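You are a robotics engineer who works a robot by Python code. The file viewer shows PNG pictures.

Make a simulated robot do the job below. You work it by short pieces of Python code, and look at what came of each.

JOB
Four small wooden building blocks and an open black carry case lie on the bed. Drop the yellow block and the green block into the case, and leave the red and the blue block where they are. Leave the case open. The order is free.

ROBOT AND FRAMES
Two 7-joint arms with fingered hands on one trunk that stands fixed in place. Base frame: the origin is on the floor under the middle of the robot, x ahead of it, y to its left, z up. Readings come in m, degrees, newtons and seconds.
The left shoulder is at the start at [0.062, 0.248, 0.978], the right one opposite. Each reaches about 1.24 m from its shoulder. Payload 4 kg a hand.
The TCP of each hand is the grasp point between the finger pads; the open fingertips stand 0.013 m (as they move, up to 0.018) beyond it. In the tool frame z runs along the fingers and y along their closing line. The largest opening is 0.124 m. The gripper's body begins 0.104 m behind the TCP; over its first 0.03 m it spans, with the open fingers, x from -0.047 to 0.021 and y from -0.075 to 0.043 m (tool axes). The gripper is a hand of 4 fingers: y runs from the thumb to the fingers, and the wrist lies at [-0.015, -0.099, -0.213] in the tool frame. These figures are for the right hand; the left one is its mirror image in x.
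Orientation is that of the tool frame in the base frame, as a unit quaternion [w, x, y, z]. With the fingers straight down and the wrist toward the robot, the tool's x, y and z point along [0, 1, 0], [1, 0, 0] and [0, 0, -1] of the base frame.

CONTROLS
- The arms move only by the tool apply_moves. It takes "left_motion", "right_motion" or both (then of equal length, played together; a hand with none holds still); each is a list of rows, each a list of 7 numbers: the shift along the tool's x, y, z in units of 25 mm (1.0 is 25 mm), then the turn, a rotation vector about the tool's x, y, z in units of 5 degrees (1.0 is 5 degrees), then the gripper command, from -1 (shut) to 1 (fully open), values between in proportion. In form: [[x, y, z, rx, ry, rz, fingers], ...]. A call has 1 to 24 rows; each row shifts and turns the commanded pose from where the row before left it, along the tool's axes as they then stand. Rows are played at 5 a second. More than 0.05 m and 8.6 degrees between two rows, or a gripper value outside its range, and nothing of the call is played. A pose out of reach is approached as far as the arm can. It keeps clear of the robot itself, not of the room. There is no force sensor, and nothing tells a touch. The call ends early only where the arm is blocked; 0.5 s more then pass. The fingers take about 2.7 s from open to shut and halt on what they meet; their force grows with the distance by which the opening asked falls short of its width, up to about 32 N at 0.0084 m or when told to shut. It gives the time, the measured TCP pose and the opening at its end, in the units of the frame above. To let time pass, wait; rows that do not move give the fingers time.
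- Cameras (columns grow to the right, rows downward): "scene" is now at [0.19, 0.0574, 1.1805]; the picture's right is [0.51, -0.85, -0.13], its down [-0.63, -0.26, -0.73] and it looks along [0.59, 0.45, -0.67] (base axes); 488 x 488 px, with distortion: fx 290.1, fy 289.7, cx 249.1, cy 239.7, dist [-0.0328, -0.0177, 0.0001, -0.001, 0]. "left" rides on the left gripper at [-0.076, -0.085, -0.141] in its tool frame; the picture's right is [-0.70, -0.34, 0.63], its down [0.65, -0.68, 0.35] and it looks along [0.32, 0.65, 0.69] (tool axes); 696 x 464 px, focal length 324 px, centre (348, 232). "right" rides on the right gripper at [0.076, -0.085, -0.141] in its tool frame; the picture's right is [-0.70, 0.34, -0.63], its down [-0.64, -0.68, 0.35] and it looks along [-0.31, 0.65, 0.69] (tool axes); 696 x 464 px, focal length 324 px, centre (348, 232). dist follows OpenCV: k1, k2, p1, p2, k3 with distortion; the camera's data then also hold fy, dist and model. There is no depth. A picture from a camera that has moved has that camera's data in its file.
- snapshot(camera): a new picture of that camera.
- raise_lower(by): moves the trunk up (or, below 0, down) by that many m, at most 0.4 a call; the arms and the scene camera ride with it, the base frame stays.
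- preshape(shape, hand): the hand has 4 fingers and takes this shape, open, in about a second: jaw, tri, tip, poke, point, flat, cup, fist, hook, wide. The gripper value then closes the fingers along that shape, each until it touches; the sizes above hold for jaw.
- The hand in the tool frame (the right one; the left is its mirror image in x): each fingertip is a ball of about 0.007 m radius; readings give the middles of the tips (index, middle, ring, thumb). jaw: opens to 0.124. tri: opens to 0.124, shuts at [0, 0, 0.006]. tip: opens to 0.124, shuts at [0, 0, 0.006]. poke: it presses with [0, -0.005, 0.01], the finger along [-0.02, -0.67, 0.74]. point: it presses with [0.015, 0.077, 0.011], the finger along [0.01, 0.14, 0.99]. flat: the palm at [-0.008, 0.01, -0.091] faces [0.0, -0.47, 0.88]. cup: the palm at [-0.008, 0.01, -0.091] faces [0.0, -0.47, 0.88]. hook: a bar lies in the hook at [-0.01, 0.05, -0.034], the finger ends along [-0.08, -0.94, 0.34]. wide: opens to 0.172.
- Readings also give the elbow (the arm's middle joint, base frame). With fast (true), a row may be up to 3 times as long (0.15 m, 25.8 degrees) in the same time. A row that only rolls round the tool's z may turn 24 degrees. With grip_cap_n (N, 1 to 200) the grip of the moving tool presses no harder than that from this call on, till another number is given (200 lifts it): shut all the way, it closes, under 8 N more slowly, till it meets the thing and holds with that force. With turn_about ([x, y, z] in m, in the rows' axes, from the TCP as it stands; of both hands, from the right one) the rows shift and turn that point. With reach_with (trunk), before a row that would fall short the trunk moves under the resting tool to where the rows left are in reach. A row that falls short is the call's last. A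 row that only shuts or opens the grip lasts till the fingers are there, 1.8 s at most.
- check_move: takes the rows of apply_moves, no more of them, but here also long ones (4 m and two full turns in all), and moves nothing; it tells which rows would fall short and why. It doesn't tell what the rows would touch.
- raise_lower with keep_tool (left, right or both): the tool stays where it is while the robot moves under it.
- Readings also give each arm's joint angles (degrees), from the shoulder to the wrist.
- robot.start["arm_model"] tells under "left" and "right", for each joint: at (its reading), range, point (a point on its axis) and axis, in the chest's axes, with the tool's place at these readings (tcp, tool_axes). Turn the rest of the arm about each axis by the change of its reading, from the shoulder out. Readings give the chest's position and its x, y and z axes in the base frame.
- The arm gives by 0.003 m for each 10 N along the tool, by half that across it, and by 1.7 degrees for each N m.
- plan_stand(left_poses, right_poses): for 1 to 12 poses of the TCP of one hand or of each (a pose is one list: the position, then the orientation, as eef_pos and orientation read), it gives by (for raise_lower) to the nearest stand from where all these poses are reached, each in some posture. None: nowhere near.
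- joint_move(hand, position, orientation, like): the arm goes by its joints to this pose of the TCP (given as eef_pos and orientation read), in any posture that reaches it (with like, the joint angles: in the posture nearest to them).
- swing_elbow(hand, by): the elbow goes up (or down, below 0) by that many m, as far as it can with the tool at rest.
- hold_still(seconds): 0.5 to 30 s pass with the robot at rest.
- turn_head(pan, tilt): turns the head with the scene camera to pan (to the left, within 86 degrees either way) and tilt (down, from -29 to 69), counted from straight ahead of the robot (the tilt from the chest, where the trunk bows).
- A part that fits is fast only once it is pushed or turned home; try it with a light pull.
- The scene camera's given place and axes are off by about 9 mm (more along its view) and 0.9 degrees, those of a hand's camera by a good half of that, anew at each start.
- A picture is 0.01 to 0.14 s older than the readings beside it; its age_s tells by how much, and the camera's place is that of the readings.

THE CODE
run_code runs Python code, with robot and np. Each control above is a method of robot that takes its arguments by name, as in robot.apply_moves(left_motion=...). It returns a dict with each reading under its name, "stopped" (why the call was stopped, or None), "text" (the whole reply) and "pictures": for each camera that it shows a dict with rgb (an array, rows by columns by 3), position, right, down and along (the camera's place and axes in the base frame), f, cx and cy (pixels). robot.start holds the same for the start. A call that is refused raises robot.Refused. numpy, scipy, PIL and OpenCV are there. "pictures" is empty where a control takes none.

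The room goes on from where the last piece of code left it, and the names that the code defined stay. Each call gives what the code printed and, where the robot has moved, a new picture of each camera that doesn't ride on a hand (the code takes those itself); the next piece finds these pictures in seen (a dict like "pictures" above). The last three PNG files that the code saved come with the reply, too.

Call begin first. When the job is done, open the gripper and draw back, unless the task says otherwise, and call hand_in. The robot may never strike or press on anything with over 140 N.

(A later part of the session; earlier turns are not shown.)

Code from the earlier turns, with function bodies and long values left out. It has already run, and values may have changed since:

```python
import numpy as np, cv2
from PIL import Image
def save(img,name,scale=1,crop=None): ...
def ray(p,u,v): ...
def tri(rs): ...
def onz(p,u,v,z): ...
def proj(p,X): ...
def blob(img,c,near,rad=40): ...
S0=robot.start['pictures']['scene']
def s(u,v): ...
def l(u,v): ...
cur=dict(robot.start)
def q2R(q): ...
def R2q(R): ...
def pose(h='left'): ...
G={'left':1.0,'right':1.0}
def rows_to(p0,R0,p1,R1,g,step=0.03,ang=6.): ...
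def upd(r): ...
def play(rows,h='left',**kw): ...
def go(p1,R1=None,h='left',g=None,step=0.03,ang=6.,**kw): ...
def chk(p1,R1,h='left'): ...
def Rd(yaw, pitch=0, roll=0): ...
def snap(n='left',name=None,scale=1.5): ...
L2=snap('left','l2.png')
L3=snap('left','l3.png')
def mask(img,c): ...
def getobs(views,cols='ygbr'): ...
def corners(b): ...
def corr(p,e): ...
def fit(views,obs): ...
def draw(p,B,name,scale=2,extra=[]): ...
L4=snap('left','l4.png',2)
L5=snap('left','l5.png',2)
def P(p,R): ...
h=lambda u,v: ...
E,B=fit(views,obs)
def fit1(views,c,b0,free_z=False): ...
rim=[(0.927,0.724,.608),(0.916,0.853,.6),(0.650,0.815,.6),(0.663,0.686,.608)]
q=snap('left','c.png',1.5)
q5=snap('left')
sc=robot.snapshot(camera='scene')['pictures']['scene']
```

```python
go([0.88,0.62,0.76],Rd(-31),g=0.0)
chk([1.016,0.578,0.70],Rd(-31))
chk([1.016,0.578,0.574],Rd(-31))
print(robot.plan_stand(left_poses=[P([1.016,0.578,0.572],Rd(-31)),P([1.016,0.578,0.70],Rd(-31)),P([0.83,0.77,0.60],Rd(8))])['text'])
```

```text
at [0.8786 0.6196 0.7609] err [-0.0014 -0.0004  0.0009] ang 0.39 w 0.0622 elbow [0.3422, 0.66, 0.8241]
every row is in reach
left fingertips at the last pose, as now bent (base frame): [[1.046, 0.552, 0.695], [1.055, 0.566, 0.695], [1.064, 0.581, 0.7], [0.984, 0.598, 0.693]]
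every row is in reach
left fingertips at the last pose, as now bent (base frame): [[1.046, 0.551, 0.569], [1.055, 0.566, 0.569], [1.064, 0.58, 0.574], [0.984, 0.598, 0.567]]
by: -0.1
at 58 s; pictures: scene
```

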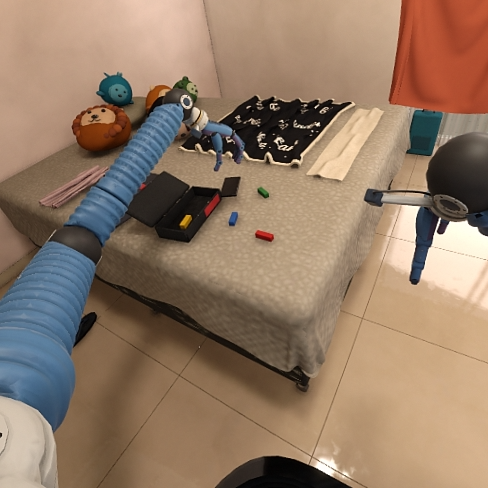

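```python
g0=B['g'].copy();g0[2]=0.567;g0[5:]=0.0175,0.017
go([0.99,0.59,0.70],Rd(-31))
Lg1=snap('left')
gb=fit1([Lg1],'g',g0)
go([gb[0],gb[1],0.66],Rd(gb[3]-90),step=0.015)
Lg2=snap('left')
fit1([Lg2],'g',g0)
gb=fit1([L2,L3,L4,Lg1,Lg2],'g',g0,True)
draw(corr(Lg2,E),[gb],'a.png',1.5)
print(cur['left_joint angles'],cur['chest position'])
```

```text
at [0.9922 0.5898 0.7008] err [ 0.0022 -0.0002  0.0008] ang 0.31 w 0.0622 elbow [0.4415, 0.5697, 0.8306]
g [ 1.0161  0.5789  0.567  59.6675  0.0576  0.0175  0.017 ] rms 0.514051178666602
at [1.0155 0.5795 0.6582] err [-0.0006  0.0006 -0.0018] ang 0.24 w 0.0622 elbow [0.4631, 0.5447, 0.8302]
g [ 1.015   0.5792  0.567  59.7828  0.0576  0.0175  0.017 ] rms 0.806571322368602
g [ 1.0153  0.5788  0.5674 59.294   0.0576  0.0175  0.017 ] rms 0.6815762623190583
[79.6, 36.7, -33.0, 42.2, 69.5, -70.5, -41.2] [0.0296, 0.0027, 0.9876]
at 61 s; pictures: scene, a.png
```

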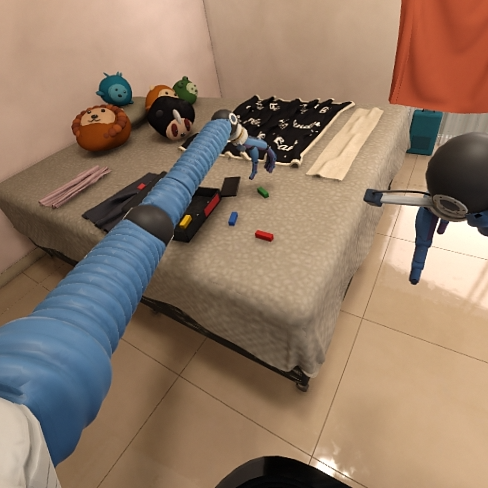

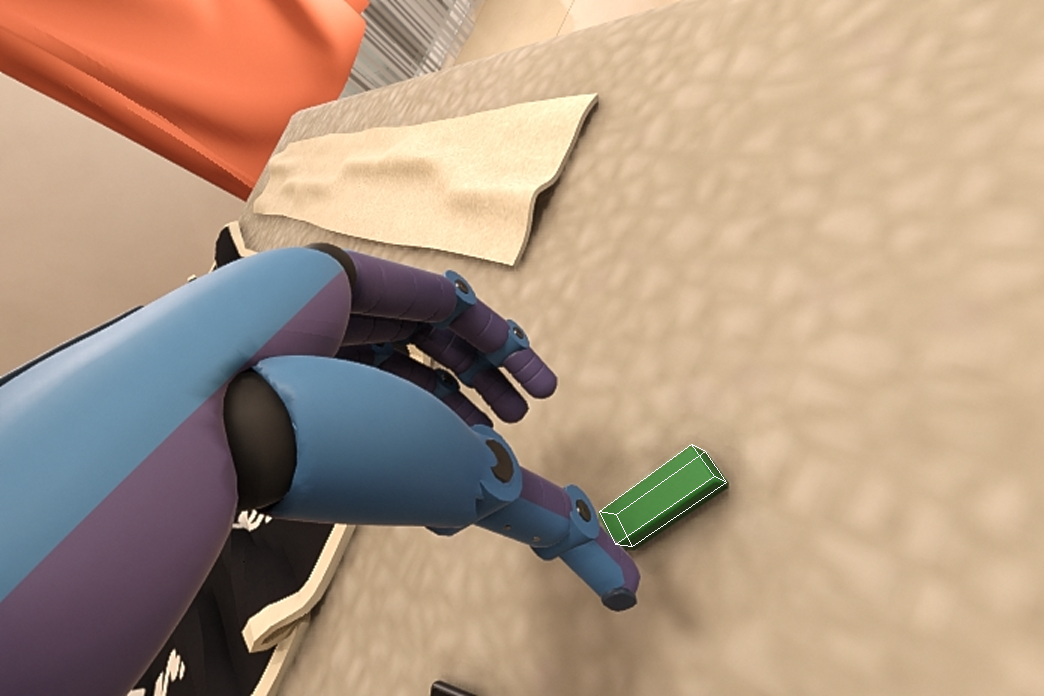

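```python
Rg=Rd(-30.5)
for z in(0.62,0.595):
    go([1.0153,0.579,z],Rg,step=0.008)
    q=snap('left');draw(corr(q,E),[gb],f'z{int(z*1000)}.png',1.5)
print(cur['left_joint angles'],cur['chest position'])
```

```text
at [1.0146 0.5796 0.6214] err [-0.0007  0.0006  0.0014] ang 0.44 w 0.0622 elbow [0.4607, 0.5417, 0.8146]
at [1.0166 0.5776 0.5939] err [ 0.0013 -0.0014 -0.0011] ang 0.64 w 0.0622 elbow [0.4667, 0.5286, 0.8068]
[77.8, 35.2, -33.8, 38.0, 71.4, -66.6, -45.4] [0.03, 0.0024, 0.9857]
at 63 s; pictures: scene, z620.png, z595.png
```

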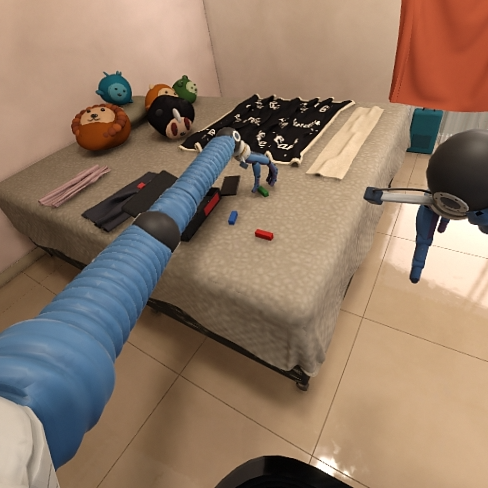

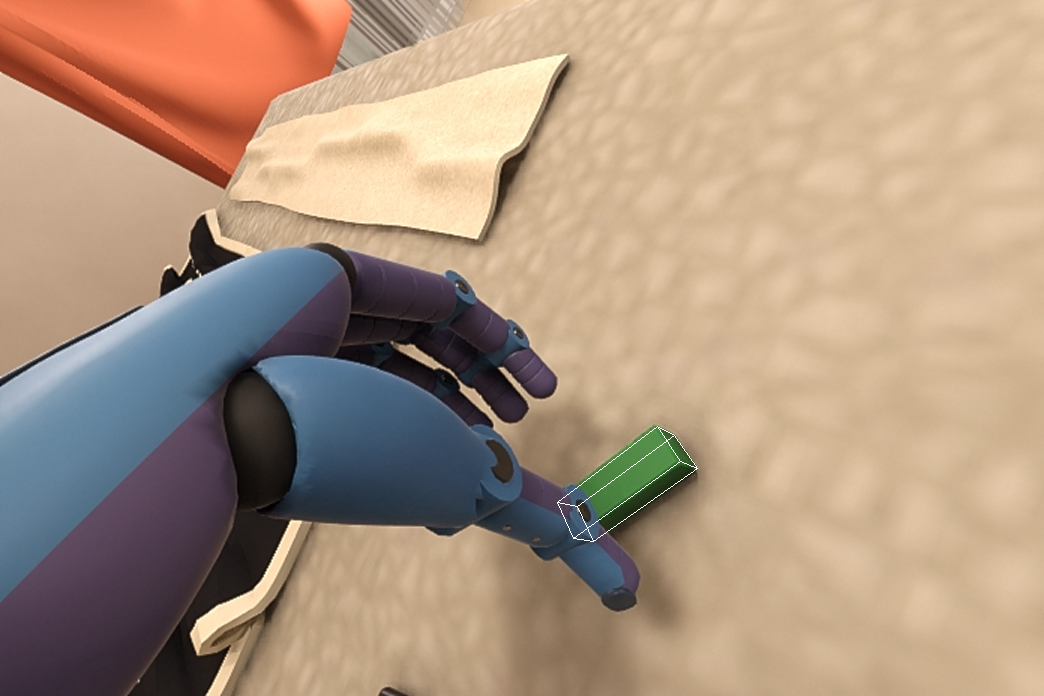

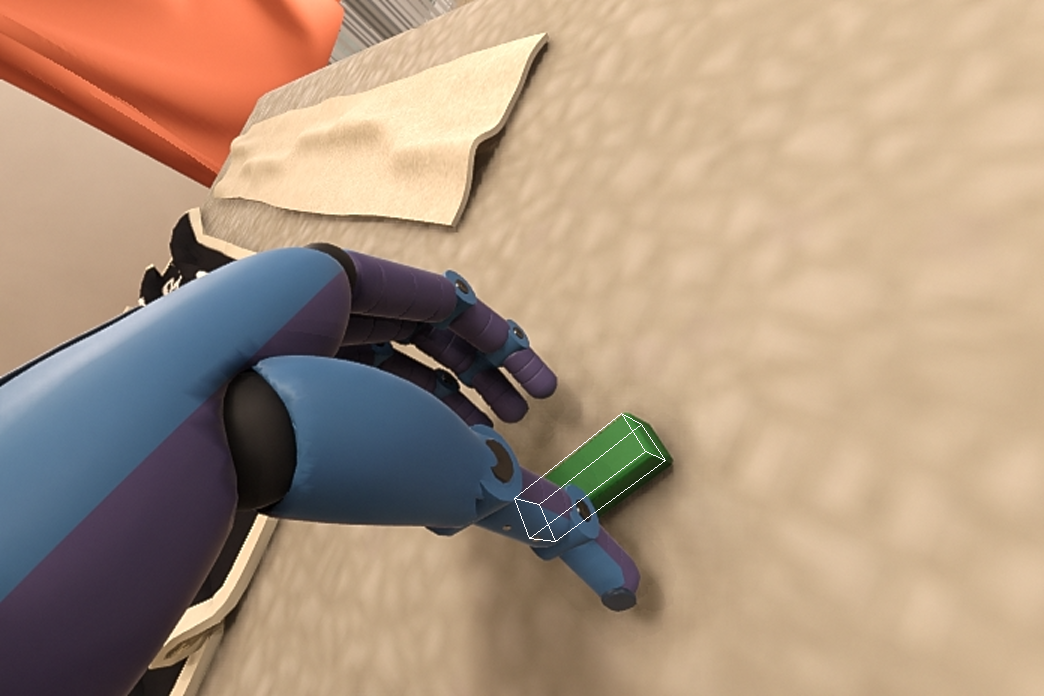

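```python
go([1.015,0.578,0.576],Rg,step=0.005)
q=snap('left');draw(corr(q,E),[gb],'za.png',1.5)
G['left']=-1
r=play([[0,0,0,0,0,0,-0.5],[0,0,0,0,0,0,-1],[0,0,0,0,0,0,-1]],grip_cap_n=12)
print(cur['left_width'],cur['left_fingertips'],cur['left_eef_pos'])
q=snap('left','lb.png')
```

```text
at [1.013  0.5788 0.5759] err [-0.002   0.0008 -0.0001] ang 0.49 w 0.0622 elbow [0.4597, 0.5316, 0.7954]
0.0207 [[-0.0095, 0.0167, 0.0048], [0.0094, 0.0169, 0.0047], [0.026, 0.0151, 0.0008], [0.0003, -0.0174, 0.0065]] [1.0149, 0.5788, 0.5774]
at 66 s; pictures: scene, za.png, lb.png
```

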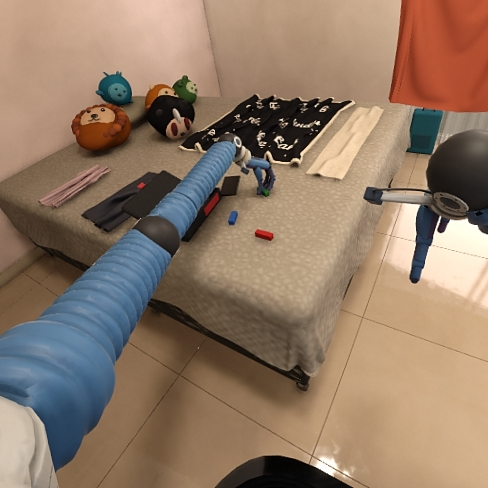

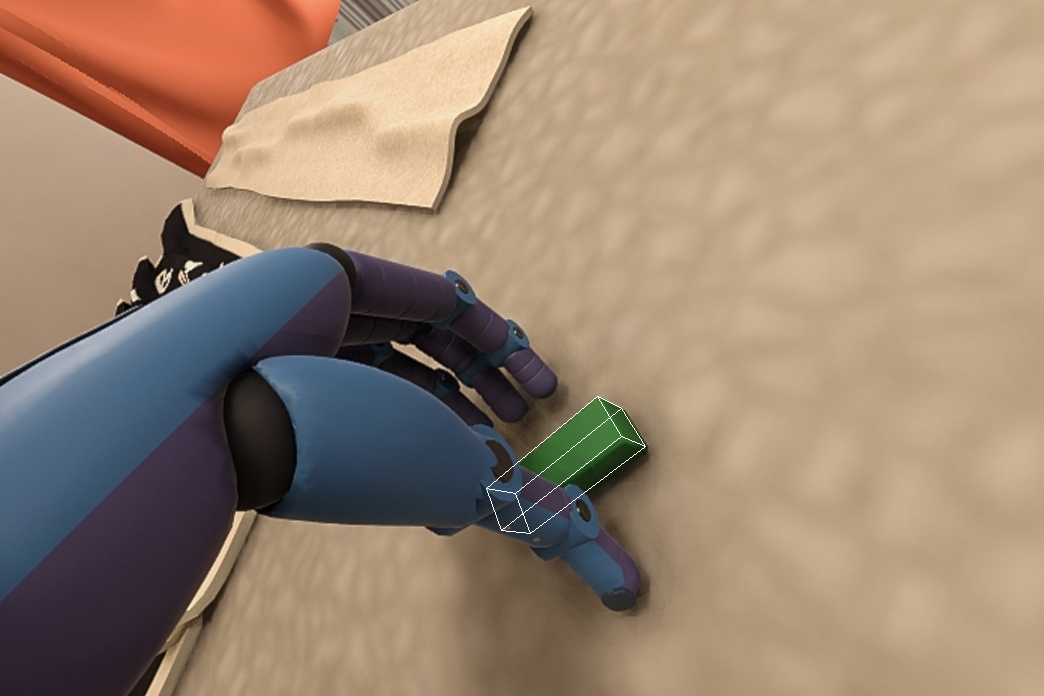

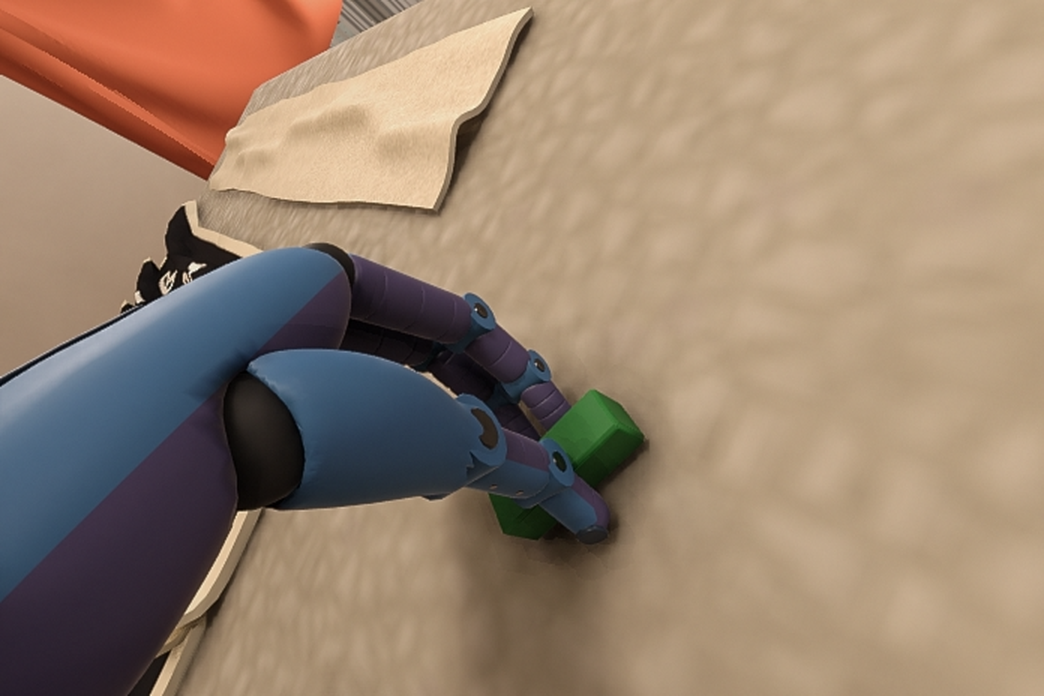

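```python
p,R=pose()
go([p[0],p[1],0.60],Rg,step=0.006)
go([p[0]-0.01,p[1],0.70],Rg,step=0.015)
q=snap('left','b.png',1.5)
chk([0.825,0.768,0.70],Rd(6))
```

```text
at [1.0143 0.5801 0.5989] err [-0.0006  0.0013 -0.0011] ang 0.27 w 0.0191 elbow [0.4589, 0.5375, 0.8058]
at [1.0036 0.579  0.6983] err [-0.0013  0.0002 -0.0017] ang 0.32 w 0.0191 elbow [0.4544, 0.5611, 0.8354]
every row is in reach
left fingertips at the last pose, as now bent (base frame): [[0.844, 0.761, 0.695], [0.841, 0.778, 0.696], [0.837, 0.793, 0.701], [0.809, 0.764, 0.694]]
at 69 s; pictures: scene, b.png
```

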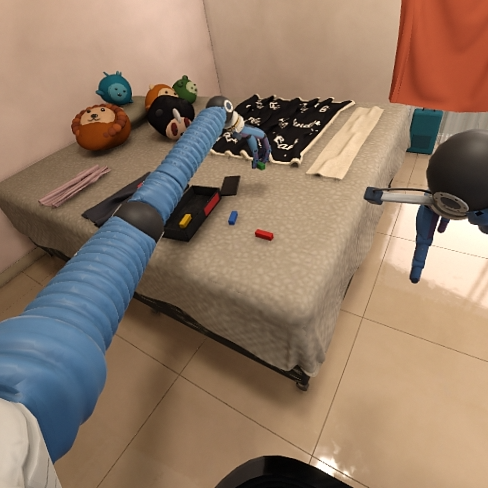

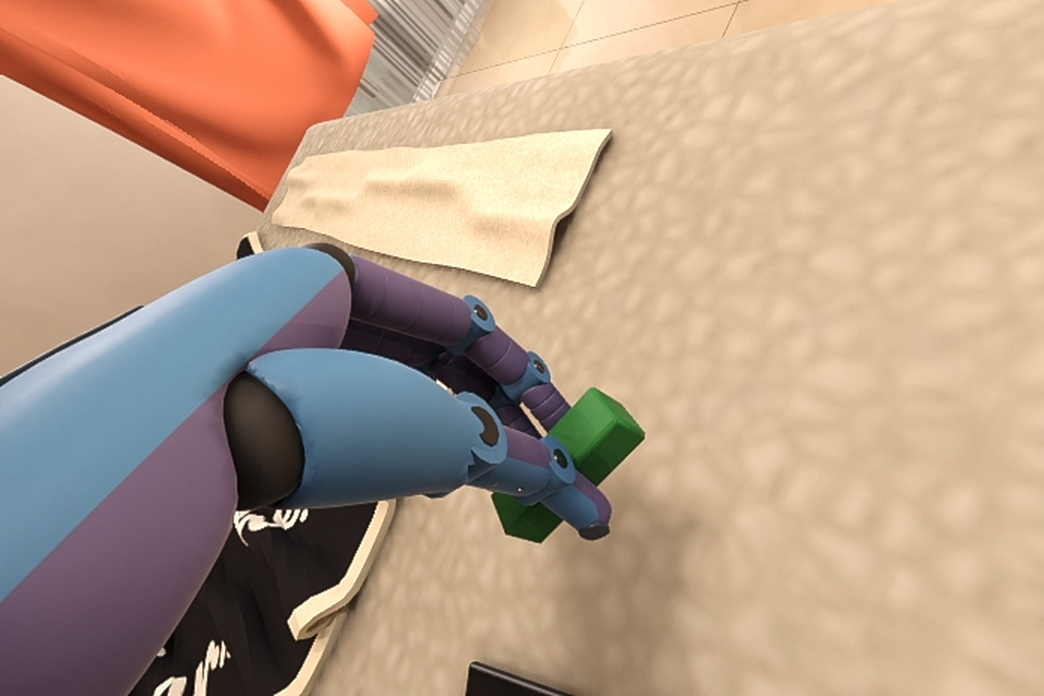

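```python
go([0.82,0.769,0.69],Rd(6),step=0.02,ang=4)
q=snap('left')
draw(corr(q,E),[[0.82,0.769,0.575,96,.06,.018,.018]],'a.png',1.5,rim)
```

```text
at [0.8217 0.7683 0.6914] err [ 0.0017 -0.0007  0.0014] ang 0.4 w 0.0194 elbow [0.2453, 0.712, 0.8243]
at 73 s; pictures: scene, a.png
```

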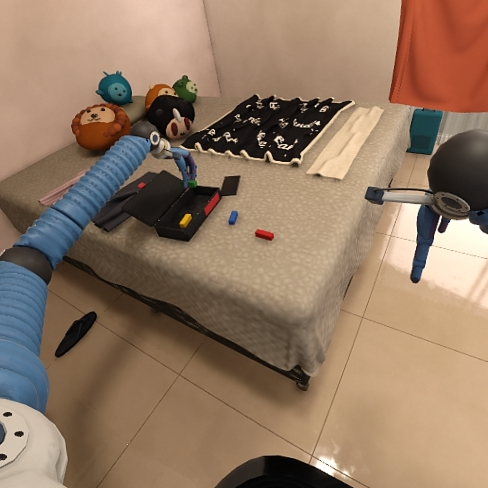

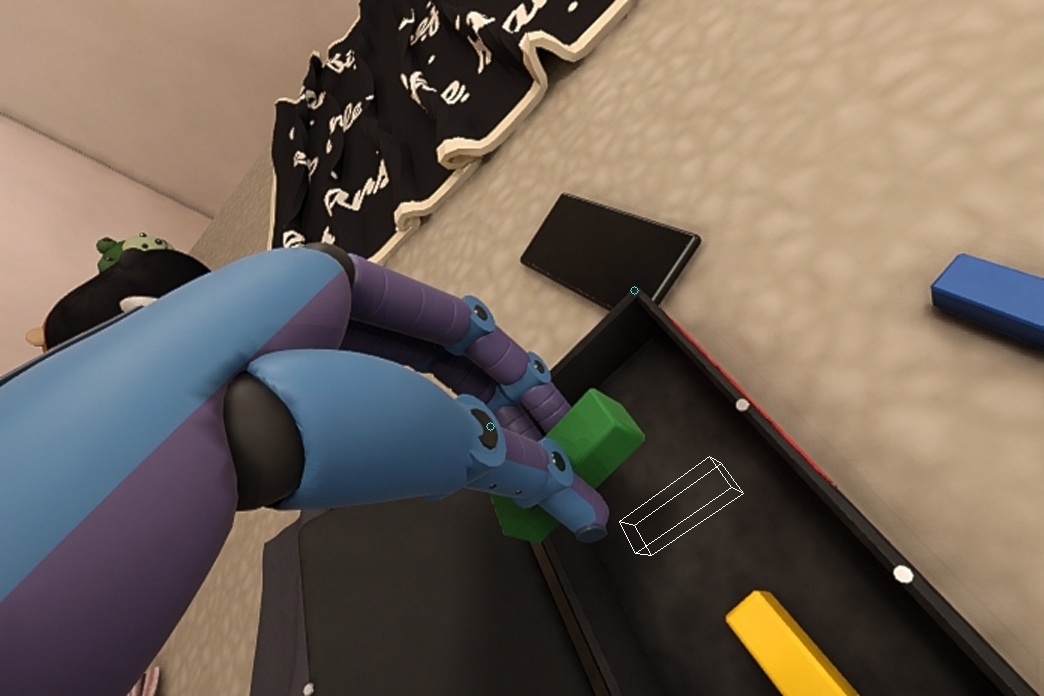

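```python
go([0.824,0.772,0.625],Rd(6),step=0.015)
go([0.824,0.772,0.597],Rd(6),step=0.007)
q=snap('left','a.png',1)
G['left']=-0.35
play([[0,0,0,0,0,0,-0.35]]*3);print(cur['left_width'])
q=snap('left','b.png',1)
go([0.824,0.772,0.73],Rd(6),step=0.015)
q=snap('left','c.png',1.5)
```

```text
at [0.8237 0.7729 0.6246] err [-0.0003  0.0009 -0.0004] ang 0.36 w 0.018 elbow [0.242, 0.7044, 0.8052]
at [0.8236 0.7716 0.5961] err [-0.0004 -0.0004 -0.0009] ang 0.18 w 0.018 elbow [0.244, 0.7031, 0.7925]
0.041
at [0.8242 0.7733 0.7296] err [ 0.0002  0.0013 -0.0004] ang 0.33 w 0.041 elbow [0.2549, 0.7093, 0.8366]
at 80 s; pictures: scene, a.png, b.png, c.png
```

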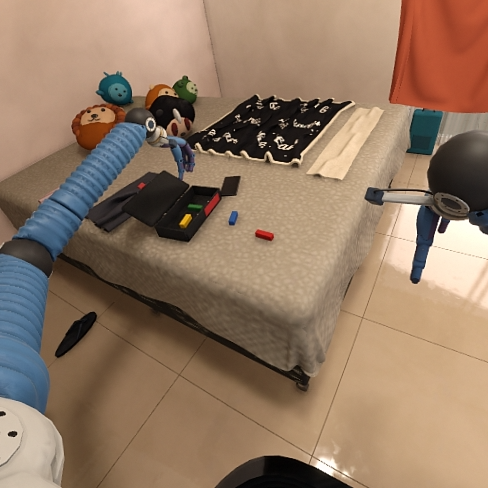

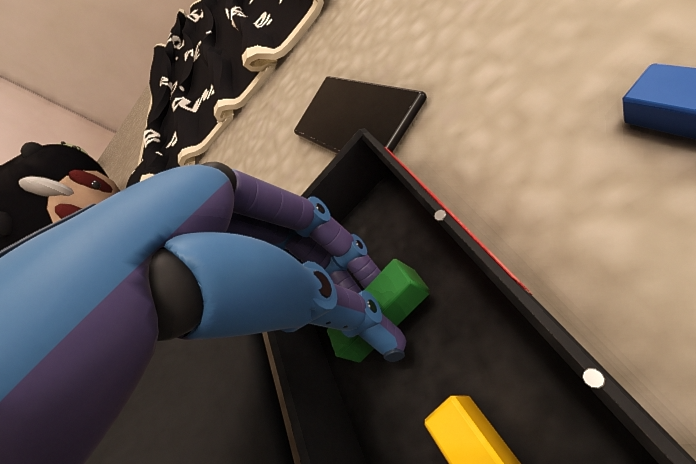

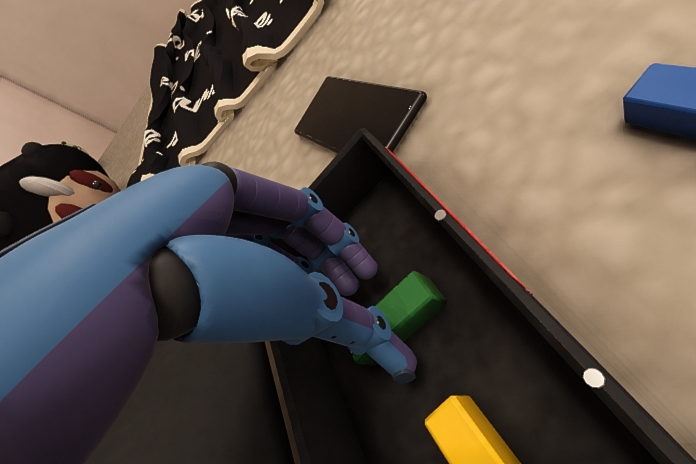

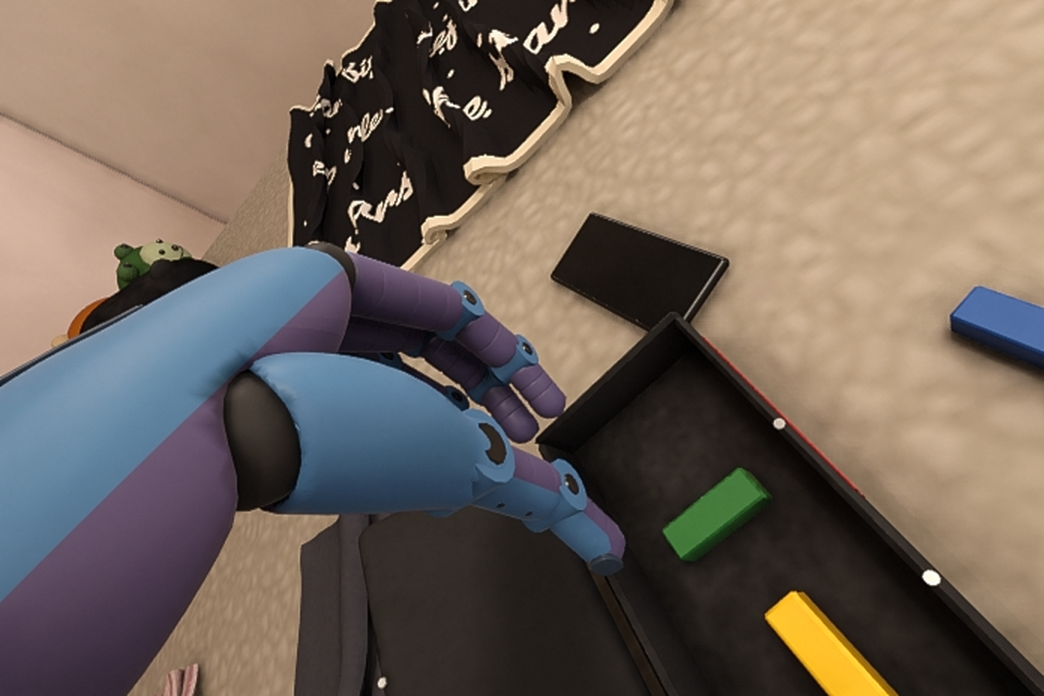

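```python
go([0.78,0.75,0.82],Rd(3))
go([0.562,0.672,0.82],Rd(0),g=1.0)
upd(robot.hold_still(seconds=2));print(cur['left_width'])
q=snap('left');draw(corr(q,E),[B['r'],B['b']],'a.png',1.5,rim)
sc=robot.snapshot(camera='scene')['pictures']['scene']
Image.fromarray(np.vstack([S0['rgb'][150:260,70:300],sc['rgb'][150:260,70:300]])).resize((1150,1100),Image.LANCZOS).save('c.png')
```

```text
at [0.7794 0.7495 0.8204] err [-0.0006 -0.0005  0.0004] ang 0.36 w 0.041 elbow [0.2238, 0.7333, 0.8698]
at [0.5621 0.673  0.8207] err [0.0001 0.001  0.0007] ang 0.2 w 0.1201 elbow [-0.0061, 0.7378, 1.1438]
0.1201
at 85 s; pictures: scene, a.png, c.png
```

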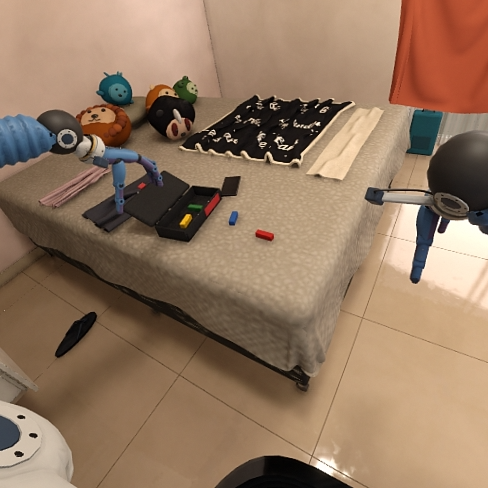

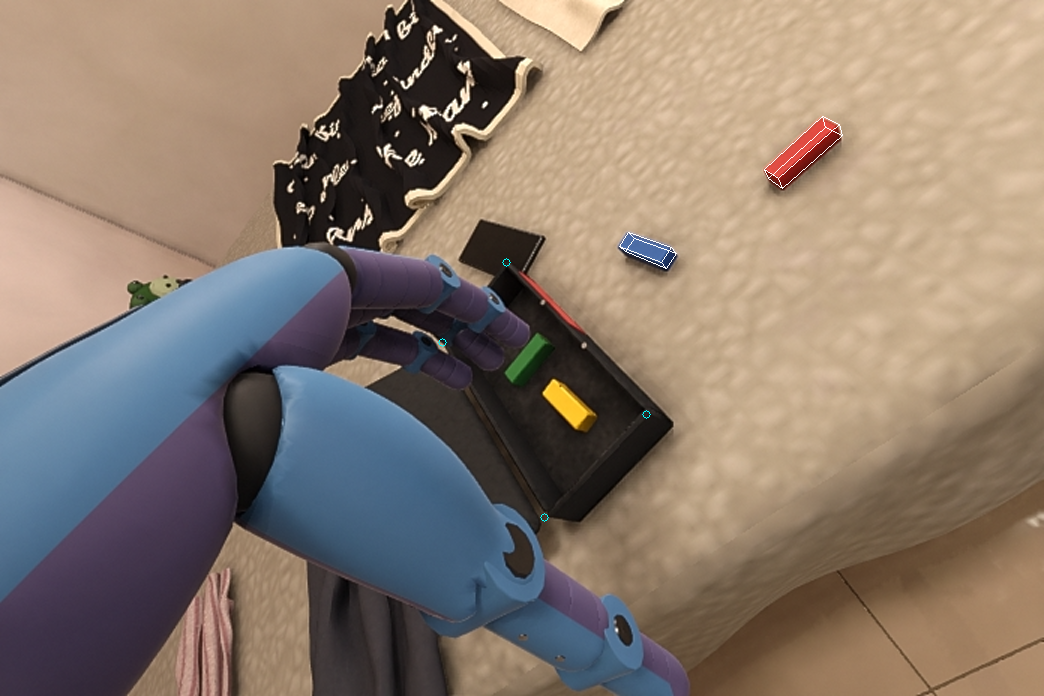

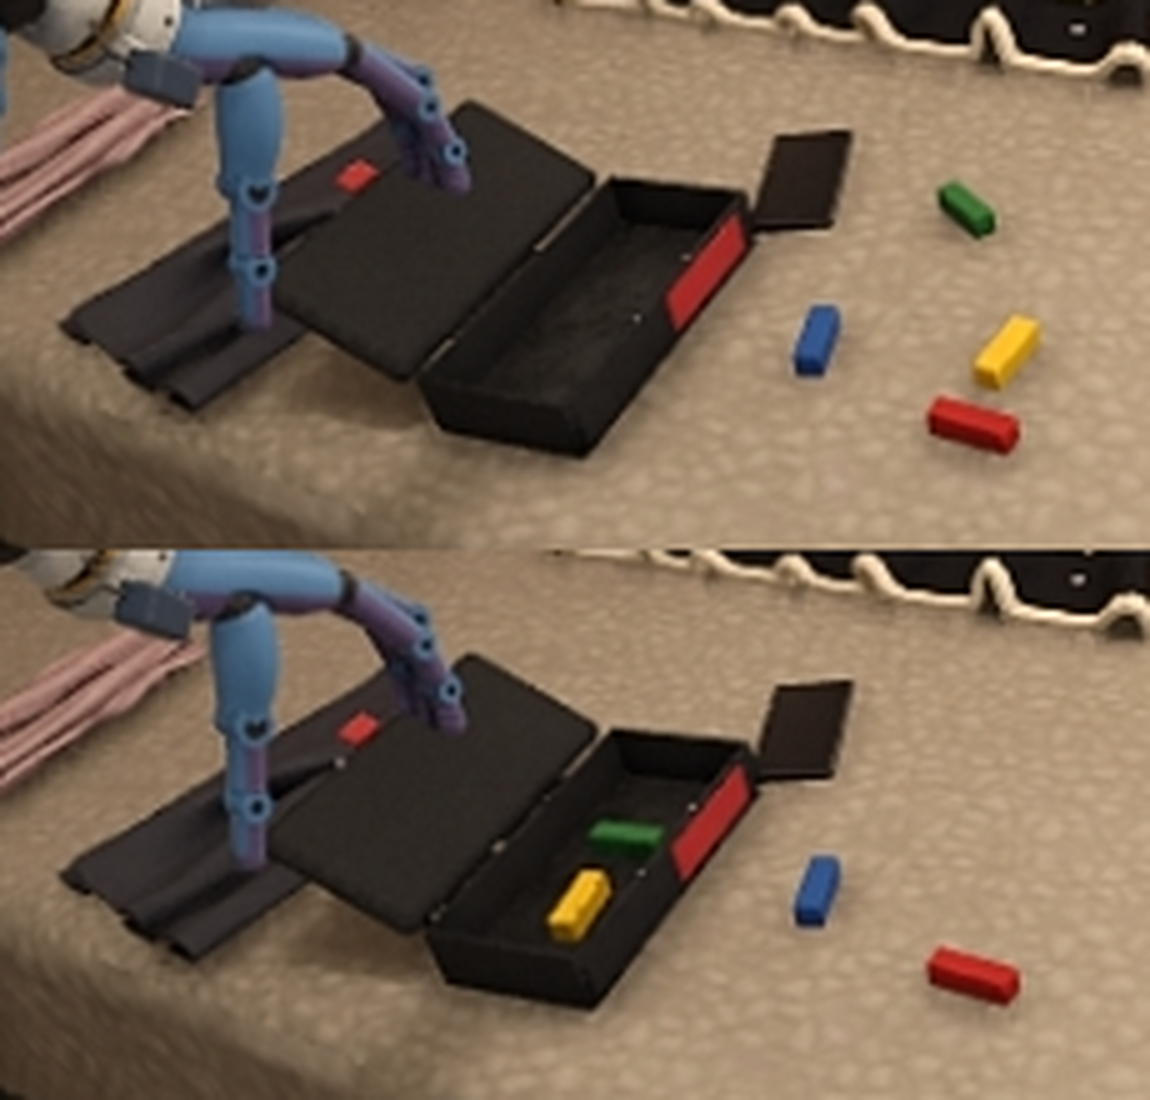

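Request:
hand_in()

```text
Handed in.
```

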